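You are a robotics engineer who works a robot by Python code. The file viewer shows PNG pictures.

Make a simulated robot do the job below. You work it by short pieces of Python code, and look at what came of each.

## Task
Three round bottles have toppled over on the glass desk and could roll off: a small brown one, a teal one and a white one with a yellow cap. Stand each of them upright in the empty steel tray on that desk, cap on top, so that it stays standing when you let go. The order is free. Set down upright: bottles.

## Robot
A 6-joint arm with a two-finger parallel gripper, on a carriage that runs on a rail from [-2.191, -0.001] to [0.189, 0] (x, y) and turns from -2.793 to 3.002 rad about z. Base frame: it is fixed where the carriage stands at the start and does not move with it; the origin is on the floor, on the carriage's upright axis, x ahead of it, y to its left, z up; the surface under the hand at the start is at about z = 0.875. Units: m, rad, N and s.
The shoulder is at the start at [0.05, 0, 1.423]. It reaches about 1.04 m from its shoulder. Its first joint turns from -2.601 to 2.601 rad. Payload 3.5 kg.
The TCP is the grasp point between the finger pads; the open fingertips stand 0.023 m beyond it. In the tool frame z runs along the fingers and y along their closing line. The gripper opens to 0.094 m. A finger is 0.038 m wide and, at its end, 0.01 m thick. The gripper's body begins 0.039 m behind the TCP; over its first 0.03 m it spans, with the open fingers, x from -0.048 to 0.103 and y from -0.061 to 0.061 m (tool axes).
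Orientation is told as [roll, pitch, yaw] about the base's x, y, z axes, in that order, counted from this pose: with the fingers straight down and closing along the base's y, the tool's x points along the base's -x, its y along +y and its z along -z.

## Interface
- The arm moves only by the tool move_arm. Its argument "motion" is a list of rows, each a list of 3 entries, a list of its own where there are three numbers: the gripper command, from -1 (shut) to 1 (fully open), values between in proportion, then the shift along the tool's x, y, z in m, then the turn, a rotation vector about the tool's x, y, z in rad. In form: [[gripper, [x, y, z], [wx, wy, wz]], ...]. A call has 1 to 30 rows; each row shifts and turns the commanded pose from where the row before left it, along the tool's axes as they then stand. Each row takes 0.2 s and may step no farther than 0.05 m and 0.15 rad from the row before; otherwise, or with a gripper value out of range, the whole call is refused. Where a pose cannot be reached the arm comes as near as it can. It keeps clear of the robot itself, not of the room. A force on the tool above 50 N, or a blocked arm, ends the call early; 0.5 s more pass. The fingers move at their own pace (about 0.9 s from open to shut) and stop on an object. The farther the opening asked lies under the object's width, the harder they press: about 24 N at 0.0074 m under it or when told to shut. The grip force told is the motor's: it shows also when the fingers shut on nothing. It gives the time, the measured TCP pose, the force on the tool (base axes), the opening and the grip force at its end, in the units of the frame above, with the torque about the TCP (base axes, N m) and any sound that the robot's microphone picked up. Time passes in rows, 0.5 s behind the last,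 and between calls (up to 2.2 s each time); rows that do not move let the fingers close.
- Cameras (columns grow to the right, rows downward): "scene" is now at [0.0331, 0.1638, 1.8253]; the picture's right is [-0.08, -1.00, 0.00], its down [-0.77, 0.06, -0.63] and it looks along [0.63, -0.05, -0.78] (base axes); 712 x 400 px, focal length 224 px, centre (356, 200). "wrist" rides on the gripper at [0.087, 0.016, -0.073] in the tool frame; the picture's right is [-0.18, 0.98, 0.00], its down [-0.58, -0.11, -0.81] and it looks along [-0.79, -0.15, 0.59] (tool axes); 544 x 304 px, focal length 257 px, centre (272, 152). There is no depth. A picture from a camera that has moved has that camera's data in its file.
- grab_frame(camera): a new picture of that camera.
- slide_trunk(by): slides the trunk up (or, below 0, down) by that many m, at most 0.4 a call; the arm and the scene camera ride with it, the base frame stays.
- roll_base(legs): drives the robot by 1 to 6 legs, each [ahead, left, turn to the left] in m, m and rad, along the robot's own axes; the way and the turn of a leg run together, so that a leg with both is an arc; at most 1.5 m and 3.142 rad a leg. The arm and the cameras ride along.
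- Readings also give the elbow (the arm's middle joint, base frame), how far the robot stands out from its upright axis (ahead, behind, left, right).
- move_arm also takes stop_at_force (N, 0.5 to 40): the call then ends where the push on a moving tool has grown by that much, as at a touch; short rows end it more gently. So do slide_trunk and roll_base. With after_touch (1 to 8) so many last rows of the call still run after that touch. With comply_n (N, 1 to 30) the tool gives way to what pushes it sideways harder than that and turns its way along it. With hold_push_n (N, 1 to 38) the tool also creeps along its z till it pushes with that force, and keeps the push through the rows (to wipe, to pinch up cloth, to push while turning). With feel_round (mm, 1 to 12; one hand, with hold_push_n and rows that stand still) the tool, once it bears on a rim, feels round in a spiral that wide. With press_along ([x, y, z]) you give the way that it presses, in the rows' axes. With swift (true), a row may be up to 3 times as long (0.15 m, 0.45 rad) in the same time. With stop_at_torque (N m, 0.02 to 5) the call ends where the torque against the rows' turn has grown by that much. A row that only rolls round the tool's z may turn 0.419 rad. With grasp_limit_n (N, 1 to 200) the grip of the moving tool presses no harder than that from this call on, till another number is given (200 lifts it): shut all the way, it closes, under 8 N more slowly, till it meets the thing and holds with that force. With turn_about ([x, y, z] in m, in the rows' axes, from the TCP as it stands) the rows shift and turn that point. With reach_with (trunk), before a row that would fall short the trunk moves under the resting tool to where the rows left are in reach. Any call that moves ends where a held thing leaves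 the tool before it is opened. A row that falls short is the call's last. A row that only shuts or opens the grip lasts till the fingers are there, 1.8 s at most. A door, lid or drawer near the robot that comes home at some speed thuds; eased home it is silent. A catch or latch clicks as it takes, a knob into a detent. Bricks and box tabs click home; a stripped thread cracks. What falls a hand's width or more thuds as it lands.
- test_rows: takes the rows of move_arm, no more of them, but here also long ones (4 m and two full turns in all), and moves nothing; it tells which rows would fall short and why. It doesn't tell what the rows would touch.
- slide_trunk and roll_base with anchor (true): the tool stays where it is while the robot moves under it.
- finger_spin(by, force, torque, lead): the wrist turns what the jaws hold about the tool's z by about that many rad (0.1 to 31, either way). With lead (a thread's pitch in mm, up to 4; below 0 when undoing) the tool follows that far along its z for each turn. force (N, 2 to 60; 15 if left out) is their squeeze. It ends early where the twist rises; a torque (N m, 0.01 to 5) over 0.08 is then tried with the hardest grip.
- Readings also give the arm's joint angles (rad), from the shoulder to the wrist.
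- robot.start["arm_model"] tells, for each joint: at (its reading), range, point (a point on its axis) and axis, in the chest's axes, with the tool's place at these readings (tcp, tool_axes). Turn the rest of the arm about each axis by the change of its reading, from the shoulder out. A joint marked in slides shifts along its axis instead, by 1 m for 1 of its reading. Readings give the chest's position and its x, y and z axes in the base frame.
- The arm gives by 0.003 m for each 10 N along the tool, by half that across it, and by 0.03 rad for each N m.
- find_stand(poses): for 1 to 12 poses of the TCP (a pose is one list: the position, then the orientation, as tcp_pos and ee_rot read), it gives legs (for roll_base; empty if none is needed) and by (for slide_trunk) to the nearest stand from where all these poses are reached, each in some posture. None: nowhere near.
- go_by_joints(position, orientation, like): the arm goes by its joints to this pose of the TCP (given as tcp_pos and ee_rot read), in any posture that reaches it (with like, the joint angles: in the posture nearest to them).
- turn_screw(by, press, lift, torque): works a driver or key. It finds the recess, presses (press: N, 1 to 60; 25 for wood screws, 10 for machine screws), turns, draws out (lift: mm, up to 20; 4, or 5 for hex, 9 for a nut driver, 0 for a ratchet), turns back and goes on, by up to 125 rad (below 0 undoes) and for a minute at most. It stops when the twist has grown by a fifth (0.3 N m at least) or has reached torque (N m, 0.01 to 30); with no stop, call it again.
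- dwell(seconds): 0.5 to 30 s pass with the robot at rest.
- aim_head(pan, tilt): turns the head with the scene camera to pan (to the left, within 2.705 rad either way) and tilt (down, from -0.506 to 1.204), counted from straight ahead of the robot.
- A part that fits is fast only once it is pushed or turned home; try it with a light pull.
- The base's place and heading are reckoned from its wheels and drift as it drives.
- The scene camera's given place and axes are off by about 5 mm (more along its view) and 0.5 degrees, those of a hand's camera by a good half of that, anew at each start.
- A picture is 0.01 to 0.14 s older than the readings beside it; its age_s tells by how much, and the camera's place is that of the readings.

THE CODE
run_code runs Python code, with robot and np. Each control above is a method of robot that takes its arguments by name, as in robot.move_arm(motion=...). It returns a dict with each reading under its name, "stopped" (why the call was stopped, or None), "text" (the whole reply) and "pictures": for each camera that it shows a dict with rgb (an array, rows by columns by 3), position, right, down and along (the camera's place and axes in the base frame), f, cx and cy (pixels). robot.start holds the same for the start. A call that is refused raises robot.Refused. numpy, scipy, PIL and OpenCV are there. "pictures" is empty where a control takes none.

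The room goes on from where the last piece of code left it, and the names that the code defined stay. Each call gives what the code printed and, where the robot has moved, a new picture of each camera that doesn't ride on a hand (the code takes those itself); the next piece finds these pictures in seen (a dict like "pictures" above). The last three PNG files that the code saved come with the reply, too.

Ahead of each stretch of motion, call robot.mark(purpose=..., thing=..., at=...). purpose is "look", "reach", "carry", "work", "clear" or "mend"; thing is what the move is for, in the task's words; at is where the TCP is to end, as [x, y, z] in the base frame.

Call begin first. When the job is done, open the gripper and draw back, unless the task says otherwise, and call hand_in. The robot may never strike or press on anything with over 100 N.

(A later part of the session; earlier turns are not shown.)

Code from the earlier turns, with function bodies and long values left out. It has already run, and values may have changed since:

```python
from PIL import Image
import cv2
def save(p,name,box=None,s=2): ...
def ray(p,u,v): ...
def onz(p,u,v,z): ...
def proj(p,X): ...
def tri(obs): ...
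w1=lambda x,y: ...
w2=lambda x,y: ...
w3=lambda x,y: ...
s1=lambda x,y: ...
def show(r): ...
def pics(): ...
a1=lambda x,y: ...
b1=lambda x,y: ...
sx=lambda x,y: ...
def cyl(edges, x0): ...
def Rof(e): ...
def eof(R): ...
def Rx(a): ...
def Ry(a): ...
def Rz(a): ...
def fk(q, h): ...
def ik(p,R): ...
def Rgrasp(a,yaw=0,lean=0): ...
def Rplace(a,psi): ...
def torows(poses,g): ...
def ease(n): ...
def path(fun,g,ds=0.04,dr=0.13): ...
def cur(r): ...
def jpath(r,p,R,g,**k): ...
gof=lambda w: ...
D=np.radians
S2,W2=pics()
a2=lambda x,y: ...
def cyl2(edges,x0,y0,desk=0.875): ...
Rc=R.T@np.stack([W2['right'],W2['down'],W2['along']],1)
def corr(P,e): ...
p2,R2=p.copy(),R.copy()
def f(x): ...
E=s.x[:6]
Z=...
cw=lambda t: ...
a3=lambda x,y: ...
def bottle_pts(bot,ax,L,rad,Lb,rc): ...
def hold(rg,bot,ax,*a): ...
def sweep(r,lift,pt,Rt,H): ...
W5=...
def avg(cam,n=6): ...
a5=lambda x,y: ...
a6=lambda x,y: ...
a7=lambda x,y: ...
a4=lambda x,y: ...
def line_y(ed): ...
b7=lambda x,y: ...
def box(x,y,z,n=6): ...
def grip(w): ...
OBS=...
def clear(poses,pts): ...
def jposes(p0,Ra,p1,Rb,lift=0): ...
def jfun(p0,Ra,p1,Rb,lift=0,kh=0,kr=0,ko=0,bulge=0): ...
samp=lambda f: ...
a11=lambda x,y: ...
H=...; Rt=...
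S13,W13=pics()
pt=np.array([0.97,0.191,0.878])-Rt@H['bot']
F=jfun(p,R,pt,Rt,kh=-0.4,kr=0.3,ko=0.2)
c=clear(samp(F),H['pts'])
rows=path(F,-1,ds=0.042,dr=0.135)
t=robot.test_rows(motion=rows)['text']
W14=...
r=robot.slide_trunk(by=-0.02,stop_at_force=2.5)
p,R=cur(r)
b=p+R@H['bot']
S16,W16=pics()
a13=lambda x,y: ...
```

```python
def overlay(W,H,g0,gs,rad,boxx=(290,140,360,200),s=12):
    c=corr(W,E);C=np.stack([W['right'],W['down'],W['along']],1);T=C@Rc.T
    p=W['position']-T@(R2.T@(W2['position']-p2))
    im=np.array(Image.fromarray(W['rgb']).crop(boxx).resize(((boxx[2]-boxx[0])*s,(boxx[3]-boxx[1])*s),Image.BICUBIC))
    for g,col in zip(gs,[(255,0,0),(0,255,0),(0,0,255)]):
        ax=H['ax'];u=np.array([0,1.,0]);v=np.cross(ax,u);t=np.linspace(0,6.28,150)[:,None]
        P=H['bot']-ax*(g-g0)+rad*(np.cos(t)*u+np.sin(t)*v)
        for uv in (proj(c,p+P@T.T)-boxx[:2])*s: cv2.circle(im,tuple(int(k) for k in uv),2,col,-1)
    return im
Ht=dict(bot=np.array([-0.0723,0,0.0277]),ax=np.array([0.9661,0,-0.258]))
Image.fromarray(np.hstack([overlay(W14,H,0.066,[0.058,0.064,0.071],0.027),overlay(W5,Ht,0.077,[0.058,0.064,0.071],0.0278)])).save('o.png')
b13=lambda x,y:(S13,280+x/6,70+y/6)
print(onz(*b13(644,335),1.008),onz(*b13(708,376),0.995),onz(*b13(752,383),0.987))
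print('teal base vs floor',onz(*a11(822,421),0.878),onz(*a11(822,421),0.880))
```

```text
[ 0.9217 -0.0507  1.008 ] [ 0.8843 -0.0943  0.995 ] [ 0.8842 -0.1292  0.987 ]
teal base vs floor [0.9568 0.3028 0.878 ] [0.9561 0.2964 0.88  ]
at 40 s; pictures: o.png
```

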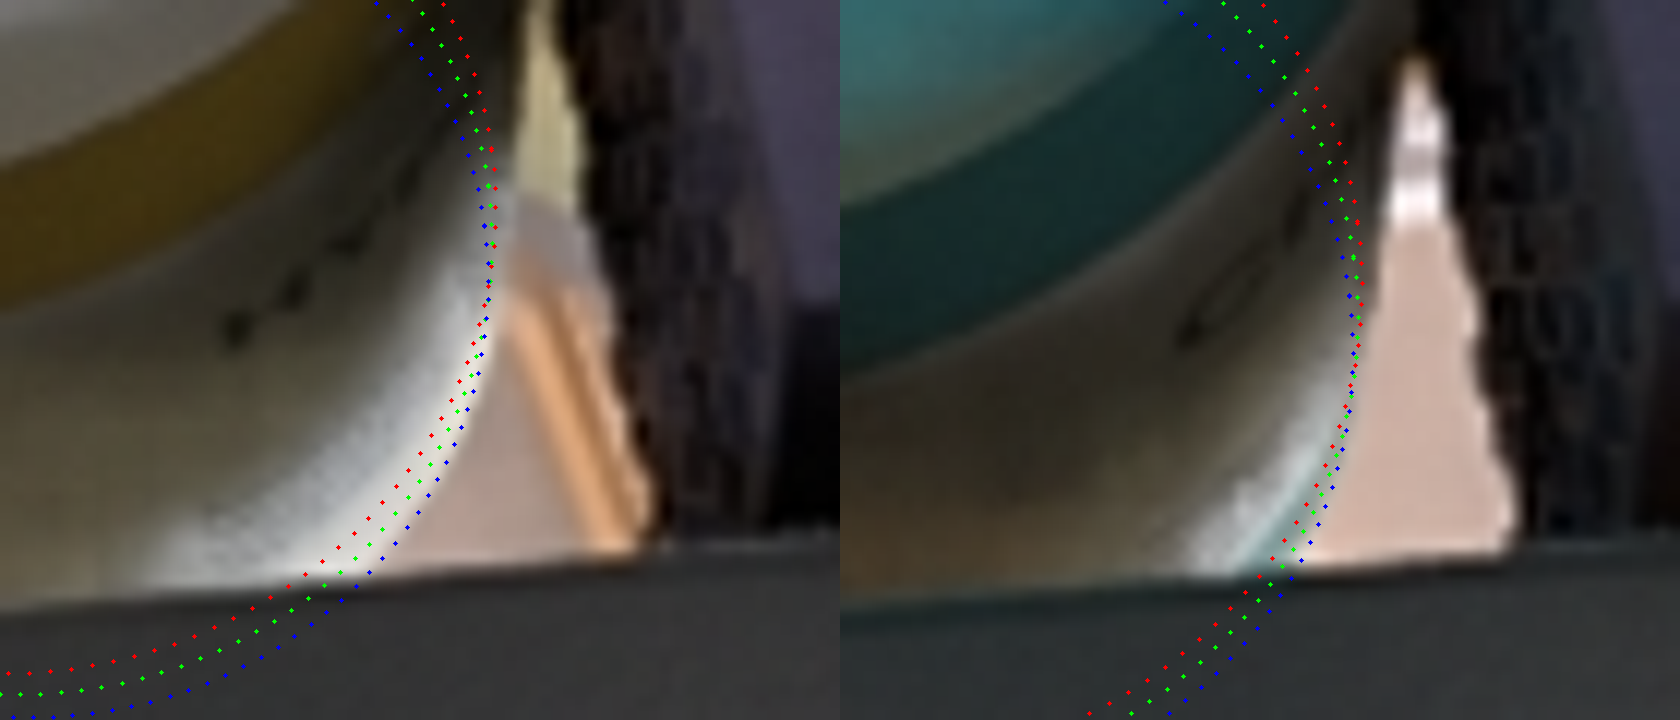

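```python
def clear(poses,pts):
    out={}
    for p,R in poses:
        P=p+pts@R.T
        for n,(x,y,rad,top) in OBS.items():
            a=np.hypot(P[:,0]-x,P[:,1]-y)-rad;b=P[:,2]-top
            d=np.where((a>0)&(b>0),np.hypot(a,b),np.maximum(a,b)).min();out[n]=min(out.get(n,9),round(float(d),3))
        out['desk']=min(out.get('desk',9),round(float(P[:,2].min()-0.8757),3))
        a=np.abs(np.maximum(np.abs(P[:,0]-0.947)-0.074,np.abs(P[:,1]-0.2545)-0.117))-0.007;b=P[:,2]-0.896
        d=np.where((a>0)&(b>0),np.hypot(a,b),np.maximum(a,b)).min();out['rim']=min(out.get('rim',9),round(float(d),3))
    return out
a=D(28);Rb=Rgrasp(a,D(2.5));zb=0.8757+0.023*np.cos(a)+0.019*np.sin(a)+0.003
axb=np.array([0.044,-1,0]);axb/=np.linalg.norm(axb);botb=np.array([0.7412,0.068,0.891]);pb=botb+axb*0.039;pb[2]=zb
Rt2=Rplace(a,D(-8));pt2=np.array([0.91,0.25,0.878])-Rt2@(Rb.T@(botb-pb))
print(pb,clear([(pb,Rb)],grip(0.055)),clear([(pt2,Rt2)],grip(0.05)))
p,R=cur(r)
print('up',clear([(p+[0,0,d],R) for d in np.linspace(0,.15,20)],grip(0.078)))
F=jfun(p,R,pb,Rb,lift=0.155,kh=0.3,kr=0.5,ko=-0.3);print(clear(samp(F),grip(0.078)))
robot.mark(purpose='clear',thing='white bottle with a yellow cap',at=(p+[0,0,0.155]).tolist())
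r=robot.move_arm(motion=[[gof(0.078),Z,Z]]);show(r)
S17,W17=pics();save(W17,'w0.png',None,2)
if r['opening']>0.073:
    r=robot.slide_trunk(by=0.155);show(r)
S18,W18=pics();save(W18,'w.png',None,2);save(S18,'s.png',(250,70,430,190),7)
```

```text
[0.7429 0.029  0.9079] {'jarA': 0.353, 'jarC': 0.104, 'blue': 0.028, 'teal': 0.28, 'white': 0.187, 'desk': 0.003, 'rim': 0.083} {'jarA': 0.085, 'jarC': 0.15, 'blue': 0.083, 'teal': 0.021, 'white': 0.03, 'desk': 0.014, 'rim': 0.003}
up {'jarA': 0.124, 'jarC': 0.075, 'blue': 0.057, 'teal': 0.037, 'white': 0.012, 'desk': 0.037, 'rim': 0.017}
{'jarA': 0.206, 'jarC': 0.048, 'blue': 0.053, 'teal': 0.049, 'white': 0.037, 'desk': 0.071, 'rim': 0.114}
{'stopped': None, 'time_s': 41.2, 'tcp_pos': [0.9577, 0.1928, 0.9487], 'ee_rot': [0.01, 1.303, 2.949], 'wrist_force': [-0.4, -0.6, 0.4], 'torque': [0.0, -0.02, 0.04], 'opening': 0.0785, 'gripper_force': 0.0, 'joint angles': [-0.295, 0.0, 0.19, 0.19, -1.052, -0.56, -2.025], 'chest position': [0.0002, 0.0006, 0.9948]}
{'mean force': [0.02, 0.39, -1.16], "joints allow a turn about the tool's z of": [4.887, -0.873]}
{'stopped': None, 'time_s': 43.5, 'tcp_pos': [0.9583, 0.1928, 1.1044], 'ee_rot': [0.012, 1.305, 2.949], 'wrist_force': [0.3, 0.8, 1.2], 'torque': [0.02, 0.01, -0.01], 'opening': 0.0785, 'gripper_force': 0.1, 'joint angles': [-0.295, 0.0, 0.19, 0.19, -1.054, -0.56, -2.023], 'chest position': [0.0007, -0.0, 1.1494]}
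at 43 s; pictures: scene, w0.png, w.png, s.png
```

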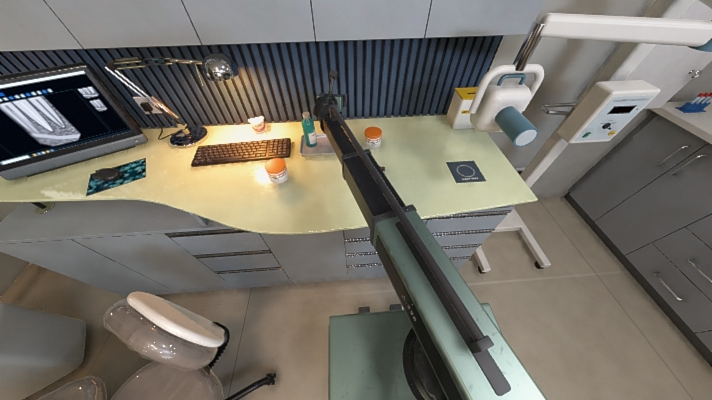

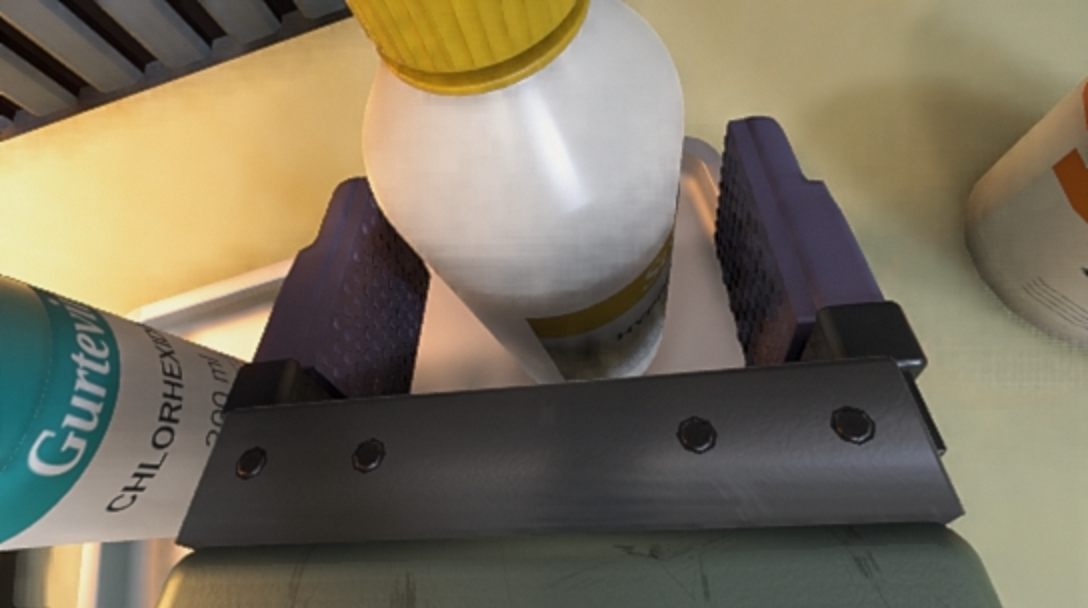

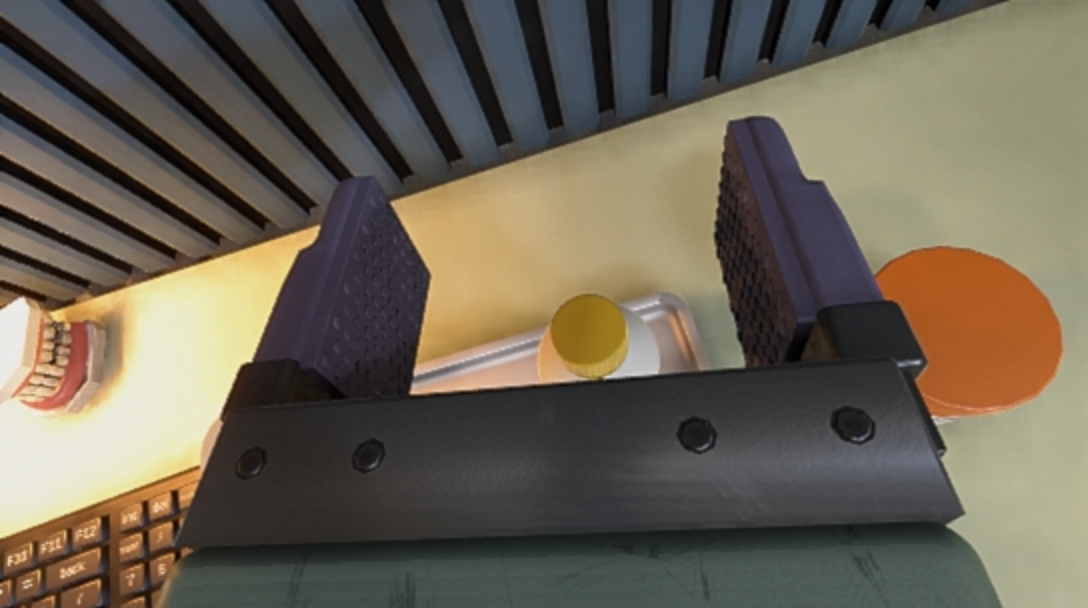

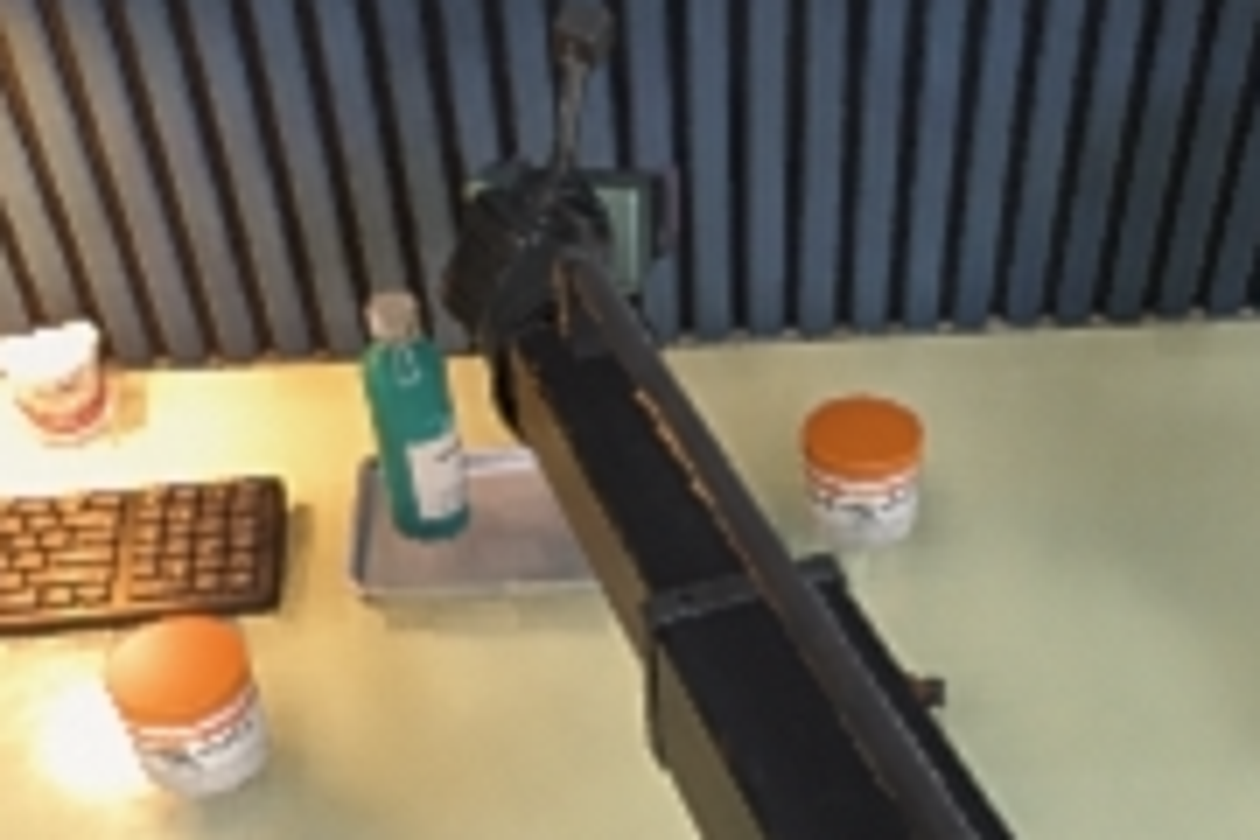

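```python
pb=botb+axb*0.041;pb[2]=zb
def gripd(w):
    return np.vstack([grip(w),box((-.019,-.019),(-w/2-.015,w/2+.015),(-.039,.023),25)[:625],box((-.048,.0),(-.061,.061),(-.039,-.039),25)[::25]])
for psi in (0,-4,-8):
  for x in (0.91,0.915,0.92,0.925):
    Rt2=Rplace(a,D(psi));pt2=np.array([x,0.25,0.878])-Rt2@(Rb.T@(botb-pb))
    print(psi,x,ik(pt2,Rt2)[0],clear([(pt2+[0,0,d],Rt2) for d in (0,.01,.03,.06,.1,.14)],gripd(0.048)))
p,R=cur(r)
F=jfun(p,R,pb,Rb,kh=0.3,kr=0.5,ko=-0.3);c=clear(samp(F),grip(0.078));print(c)
rows=path(F,gof(0.056),ds=0.045,dr=0.14);t=robot.test_rows(motion=rows)['text'];print(len(rows),t)
if 'every row' in t and min(c.values())>0.025:
    robot.mark(purpose='reach',thing='small brown bottle',at=pb.tolist())
    r=robot.move_arm(motion=rows);show(r)
    S19,W19=pics();save(W19,'w.png',None,2.5);save(S19,'s.png',(270,80,450,200),7)
```

```text
0 0.91 [ 0.3471  0.735  -0.5691 -0.5911 -2.4851] {'jarA': 0.102, 'jarC': 0.142, 'blue': 0.066, 'teal': 0.024, 'white': 0.026, 'desk': 0.016, 'rim': 0.007}
0 0.915 [ 0.3448  0.7397 -0.5662 -0.5899 -2.4886] {'jarA': 0.103, 'jarC': 0.14, 'blue': 0.067, 'teal': 0.021, 'white': 0.022, 'desk': 0.016, 'rim': 0.01}
0 0.92 [ 0.3425  0.7444 -0.5633 -0.5887 -2.4921] {'jarA': 0.104, 'jarC': 0.138, 'blue': 0.069, 'teal': 0.017, 'white': 0.018, 'desk': 0.016, 'rim': 0.012}
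0 0.925 [ 0.3403  0.7492 -0.5605 -0.5875 -2.4955] {'jarA': 0.106, 'jarC': 0.136, 'blue': 0.071, 'teal': 0.015, 'white': 0.014, 'desk': 0.016, 'rim': 0.013}
-4 0.91 [ 0.3618  0.7395 -0.6667 -0.6402 -2.3657] {'jarA': 0.094, 'jarC': 0.146, 'blue': 0.074, 'teal': 0.023, 'white': 0.028, 'desk': 0.016, 'rim': 0.006}
-4 0.915 [ 0.3595  0.7442 -0.6642 -0.6388 -2.3688] {'jarA': 0.095, 'jarC': 0.144, 'blue': 0.075, 'teal': 0.02, 'white': 0.024, 'desk': 0.016, 'rim': 0.009}
-4 0.92 [ 0.3571  0.7489 -0.6617 -0.6373 -2.3719] {'jarA': 0.097, 'jarC': 0.142, 'blue': 0.077, 'teal': 0.017, 'white': 0.019, 'desk': 0.016, 'rim': 0.011}
-4 0.925 [ 0.3548  0.7536 -0.6592 -0.6359 -2.375 ] {'jarA': 0.097, 'jarC': 0.14, 'blue': 0.079, 'teal': 0.014, 'white': 0.015, 'desk': 0.016, 'rim': 0.009}
-8 0.91 [ 0.376   0.7449 -0.7477 -0.6948 -2.2626] {'jarA': 0.086, 'jarC': 0.151, 'blue': 0.083, 'teal': 0.022, 'white': 0.03, 'desk': 0.016, 'rim': 0.005}
-8 0.915 [ 0.3735  0.7495 -0.7455 -0.6932 -2.2654] {'jarA': 0.085, 'jarC': 0.149, 'blue': 0.084, 'teal': 0.019, 'white': 0.026, 'desk': 0.016, 'rim': 0.008}
-8 0.92 [ 0.3711  0.7542 -0.7434 -0.6915 -2.2682] {'jarA': 0.084, 'jarC': 0.147, 'blue': 0.085, 'teal': 0.016, 'white': 0.021, 'desk': 0.016, 'rim': 0.009}
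-8 0.925 [ 0.3687  0.7589 -0.7413 -0.6899 -2.271 ] {'jarA': 0.084, 'jarC': 0.145, 'blue': 0.087, 'teal': 0.014, 'white': 0.017, 'desk': 0.016, 'rim': 0.005}
{'jarA': 0.207, 'jarC': 0.048, 'blue': 0.055, 'teal': 0.049, 'white': 0.038, 'desk': 0.072, 'rim': 0.116}
20 every row is in reach
{'stopped': None, 'time_s': 47.8, 'tcp_pos': [0.7435, 0.0268, 0.9957], 'ee_rot': [-0.006, -0.491, 1.619], 'wrist_force': [-0.7, 0.1, 0.4], 'torque': [-0.03, 0.04, -0.01], 'opening': 0.0564, 'gripper_force': 0.0, 'joint angles': [0.079, 0.0, 0.148, 0.148, 0.487, -1.625, -1.681], 'chest position': [0.0006, -0.0001, 1.149]}
{"joints allow a turn about the tool's z of": [4.538, -1.222]}
at 48 s; pictures: scene, w.png, s.png
```

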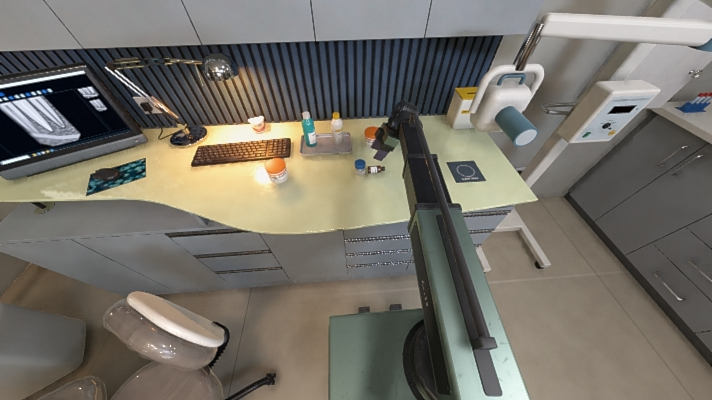

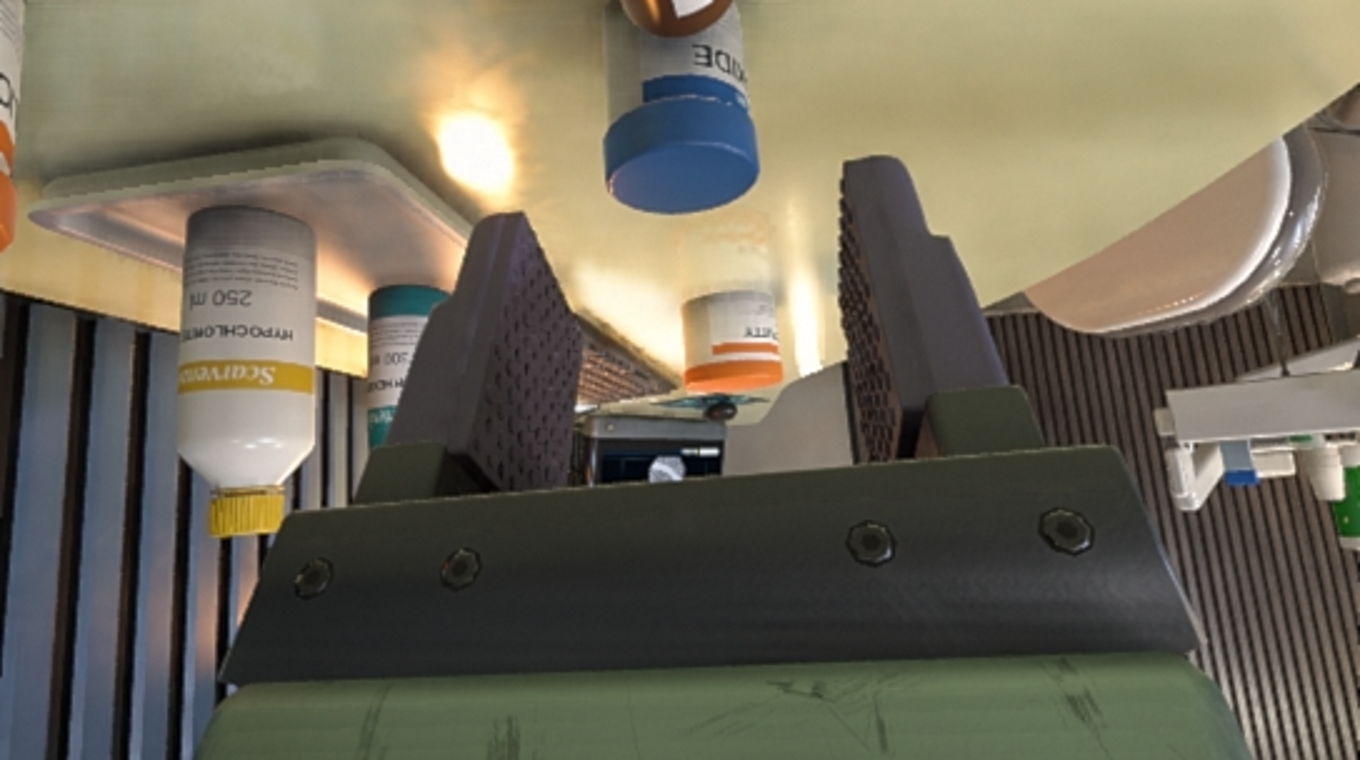

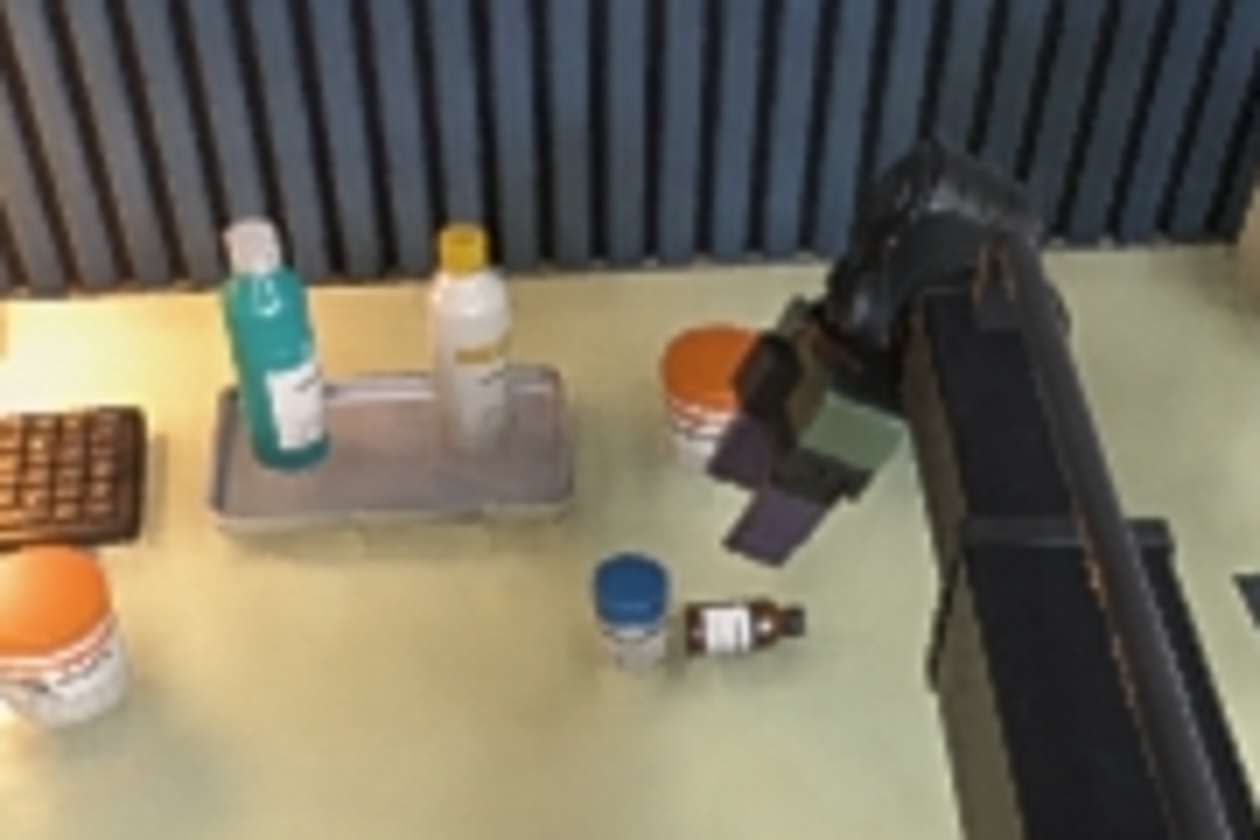

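```python
a19=lambda x,y:cw((W19,x/2.5,y/2.5))
e=onz(*a19(680,37),0.9062);print('brown bottom edge',e,'blue',onz(*a19(683,178),0.932))
print('near rim corner',tri([a19(368,155),cw(w3(110,270))]))
p,R=cur(r)
if abs(e[0]-0.7415)<0.005:
    r=robot.slide_trunk(by=float(0.9085-p[2]));show(r)
    S20,W20=pics();save(W20,'w0.png',None,2)
    if r['stopped'] is None and np.linalg.norm(r['wrist_force'])<2.5:
        r=robot.move_arm(motion=[[-1,Z,Z]]);show(r);rg=r
    S21,W21=pics();save(W21,'w.png',None,2.5);save(S21,'s.png',(270,60,450,180),7)
```

```text
brown bottom edge [0.7433 0.0646 0.9062] blue [0.7477 0.091  0.932 ]
near rim corner (array([0.872 , 0.1312, 0.8861]), [array([-0.1,  0.1]), array([-0. , -0.1])])
{'stopped': None, 'time_s': 49.1, 'tcp_pos': [0.7428, 0.0271, 0.9087], 'ee_rot': [-0.004, -0.489, 1.617], 'wrist_force': [0.5, 0.1, -0.7], 'torque': [0.02, -0.02, 0.0], 'opening': 0.0564, 'gripper_force': 0.0, 'joint angles': [0.077, 0.0, 0.148, 0.148, 0.487, -1.623, -1.681], 'chest position': [-0.0012, 0.0002, 1.0603]}
{'stopped': None, 'time_s': 50.1, 'tcp_pos': [0.7439, 0.0281, 0.9104], 'ee_rot': [-0.005, -0.491, 1.617], 'wrist_force': [0.7, 0.5, 0.0], 'torque': [-0.01, 0.0, 0.02], 'opening': 0.0, 'gripper_force': 18.6, 'joint angles': [0.077, 0.0, 0.148, 0.148, 0.487, -1.625, -1.681], 'chest position': [0.0004, -0.0, 1.0618]}
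{'mean force': [-0.28, -0.05, -0.23], "joints allow a turn about the tool's z of": [4.538, -1.222]}
at 50 s; pictures: scene, w0.png, w.png, s.png
```

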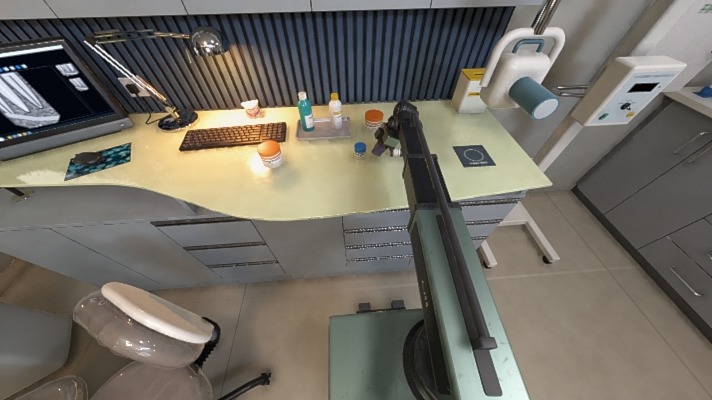

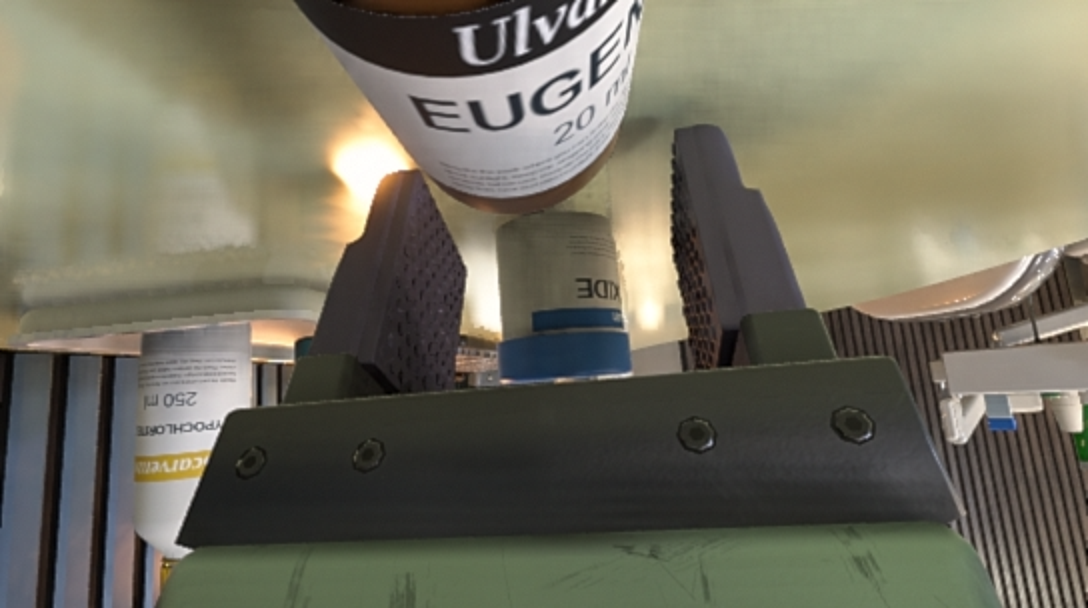

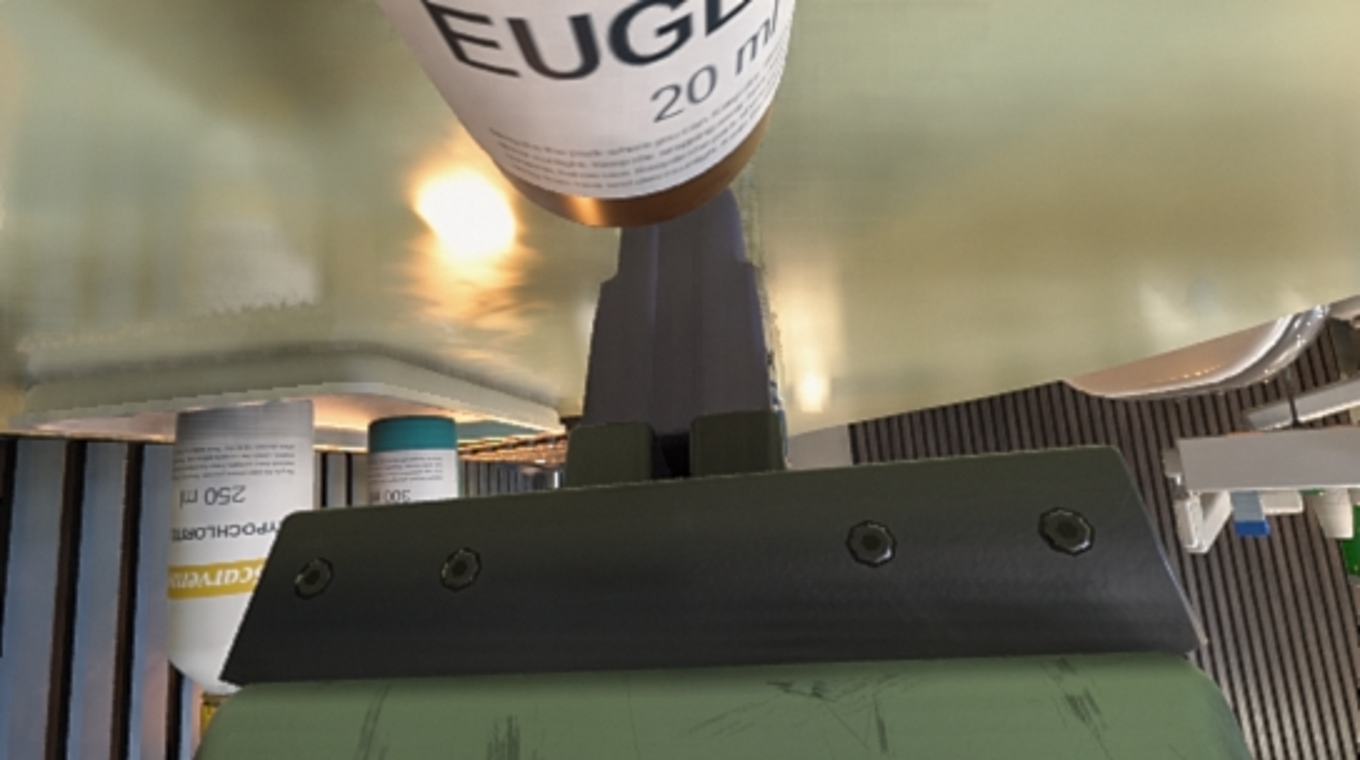

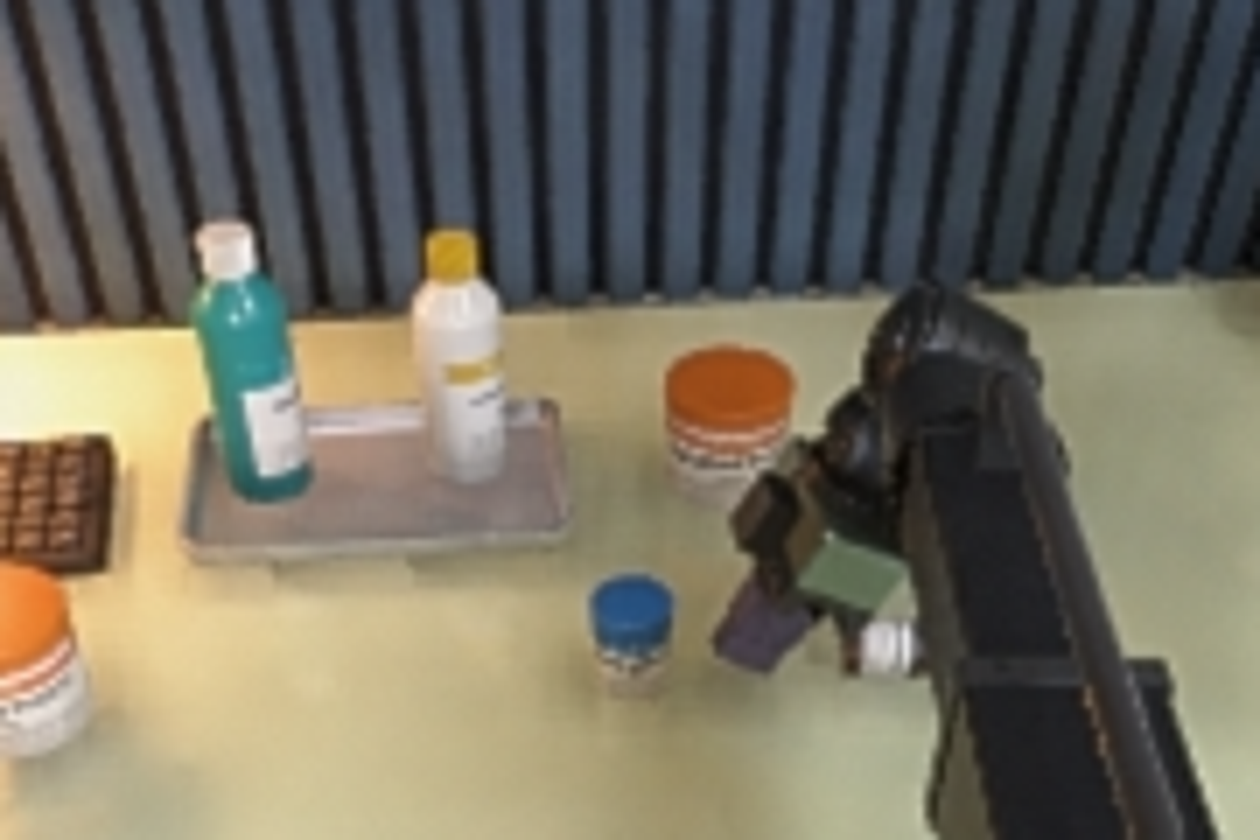

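```python
S22=avg('scene');W22=avg('wrist',3);save(W22,'w.png',None,2.5);save(S22,'s.png',(340,115,440,180),13)
W23=robot.grab_frame(camera='wrist');print(W23['text'][:400]);W23=W23['pictures']['wrist']
print(np.abs(W22['rgb'][:90,150:320].astype(int)-W21['rgb'][:90,150:320]).mean(),np.abs(W22['rgb'][:90,150:320].astype(int)-W23['rgb'][:90,150:320]).mean())
```

```text
taken
7.630501089324619 1.0782135076252723
at 50 s; pictures: w.png, s.png
```

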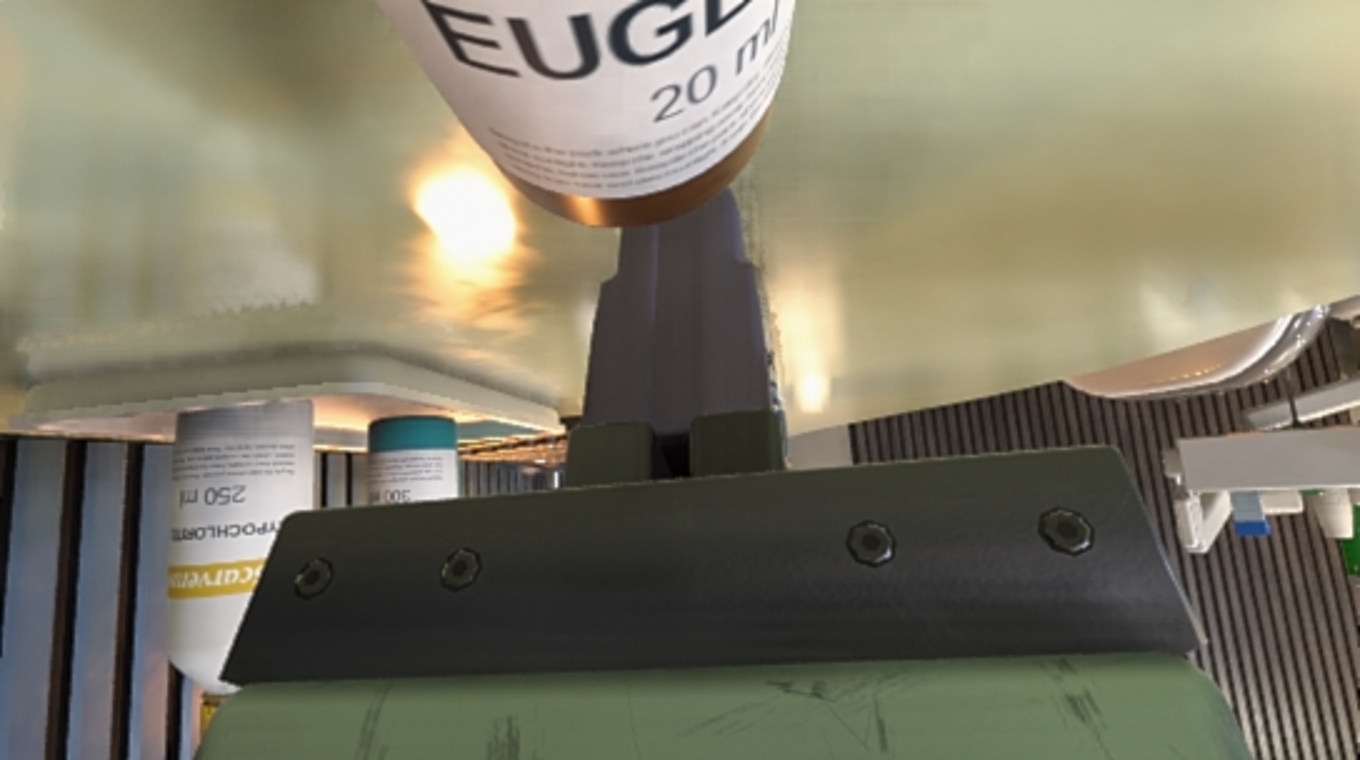

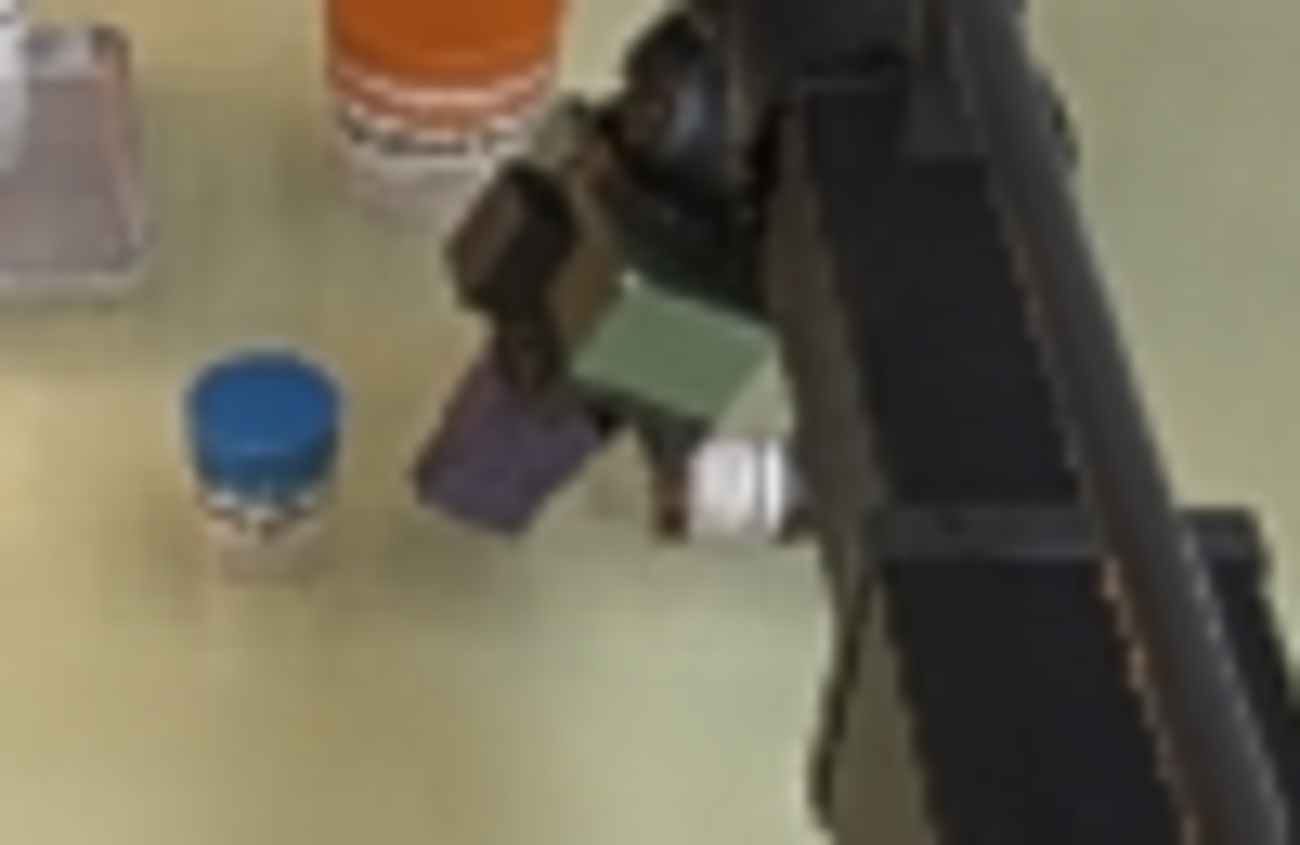

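```python
a22=lambda x,y:cw((W22,x/2.5,y/2.5));a20=lambda x,y:cw((W20,x/2,y/2));b22=lambda x,y:(S22,340+x/13,115+y/13)
print(cyl2([a22(378,3),a22(490,160),a22(797,3),a22(772,105)],[0.745,-0.04,0.015],-0.05,desk=0.8757))
print(cyl2([a20(297,3),a20(405,155),a20(645,3),a20(622,135)],[0.745,-0.04,0.015],-0.05,desk=0.8757))
print('bottom edge',onz(*a22(630,227),0.9062),onz(*a20(520,213),0.9062))
print('scene',onz(*b22(652,490),0.891)+[0.0187,0.0101,0],'finger',onz(*b22(515,535),0.881)+[0.0187,0.0101,0])
print('cam',corr(W22,E)['position'])
p,R=cur(r)
for t in [(0.103,0.016,-0.039),(0.103,0.016,-0.055),(0.019,0,-0.039),(0.025,0,-0.039),(0.03,0,-0.06)]: print(t,p+R@t)
# rail front edge and housing edge as seen by the camera, in tool axes
for uv in [(680,478),(680,668)]:
    c=corr(W22,E);o=R.T@(c['position']-p);d=R.T@ray(c,uv[0]/2.5,uv[1]/2.5);print([o+d*(z-o[2])/d[2] for z in (-0.039,-0.06)])
```

```text
(array([0.7415, 0.0839, 0.0159]), array([ 0.0002, -0.0002,  0.0002, -0.0002]))
(array([0.7426, 0.0624, 0.0162]), array([-0.0002,  0.0002, -0.0001,  0.0001]))
bottom edge [ 0.7441 -0.0239  0.9062] [ 0.745  -0.0145  0.9062]
scene [ 0.7449 -0.0181  0.891 ] finger [0.7391 0.0242 0.881 ]
cam [ 0.7335 -0.0865  0.9323]
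(0.103, 0.016, -0.039) [ 0.7328 -0.0817  0.8962]
(0.103, 0.016, -0.055) [ 0.733  -0.0893  0.9103]
(0.019, 0, -0.039) [ 0.7453 -0.007   0.9358]
(0.025, 0, -0.039) [ 0.7456 -0.0123  0.933 ]
(0.03, 0, -0.06) [ 0.7461 -0.0266  0.9492]
[array([ 0.0267,  0.0034, -0.039 ]), array([ 0.0657,  0.0107, -0.06  ])]
[array([-0.0627, -0.0132, -0.039 ]), array([ 0.0314,  0.0043, -0.06  ])]
at 50 s; pictures: none, as the robot has not moved
```

```python
sl=0.07;axb=np.array([-sl,-1,0]);axb/=np.linalg.norm(axb);botb=np.array([0.7415+0.027*sl,-0.0225,0.891])
pb=botb+axb*0.041;pb[2]=p[2];Rb=Rgrasp(a,-np.arctan(sl))
F=jfun(p,R,pb,Rb);print(clear(samp(F),grip(0.06)))
rows=[[gof(0.06),Z,Z]]+path(F,gof(0.06),ds=0.022,dr=0.1);t=robot.test_rows(motion=rows)['text'];print(len(rows),t)
if 'every row' in t:
    robot.mark(purpose='mend',thing='small brown bottle',at=pb.tolist())
    r=robot.move_arm(motion=rows);show(r)
    S24,W24=pics();save(W24,'w.png',None,2.5);save(S24,'s.png',(340,115,440,180),10)
```

```text
{'jarA': 0.354, 'jarC': 0.103, 'blue': 0.031, 'teal': 0.281, 'white': 0.187, 'desk': 0.005, 'rim': 0.082}
8 every row is in reach
{'stopped': None, 'time_s': 53.1, 'tcp_pos': [0.7373, -0.0655, 0.9094], 'ee_rot': [0.006, -0.49, 1.502], 'wrist_force': [-0.5, 0.5, 0.2], 'torque': [0.02, 0.01, 0.0], 'opening': 0.0601, 'gripper_force': 0.1, 'joint angles': [0.209, 0.0, 0.15, 0.15, 0.485, -1.642, -1.696], 'chest position': [0.0004, -0.0001, 1.0617]}
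{"joints allow a turn about the tool's z of": [4.712, -1.222]}
at 53 s; pictures: scene, w.png, s.png
```

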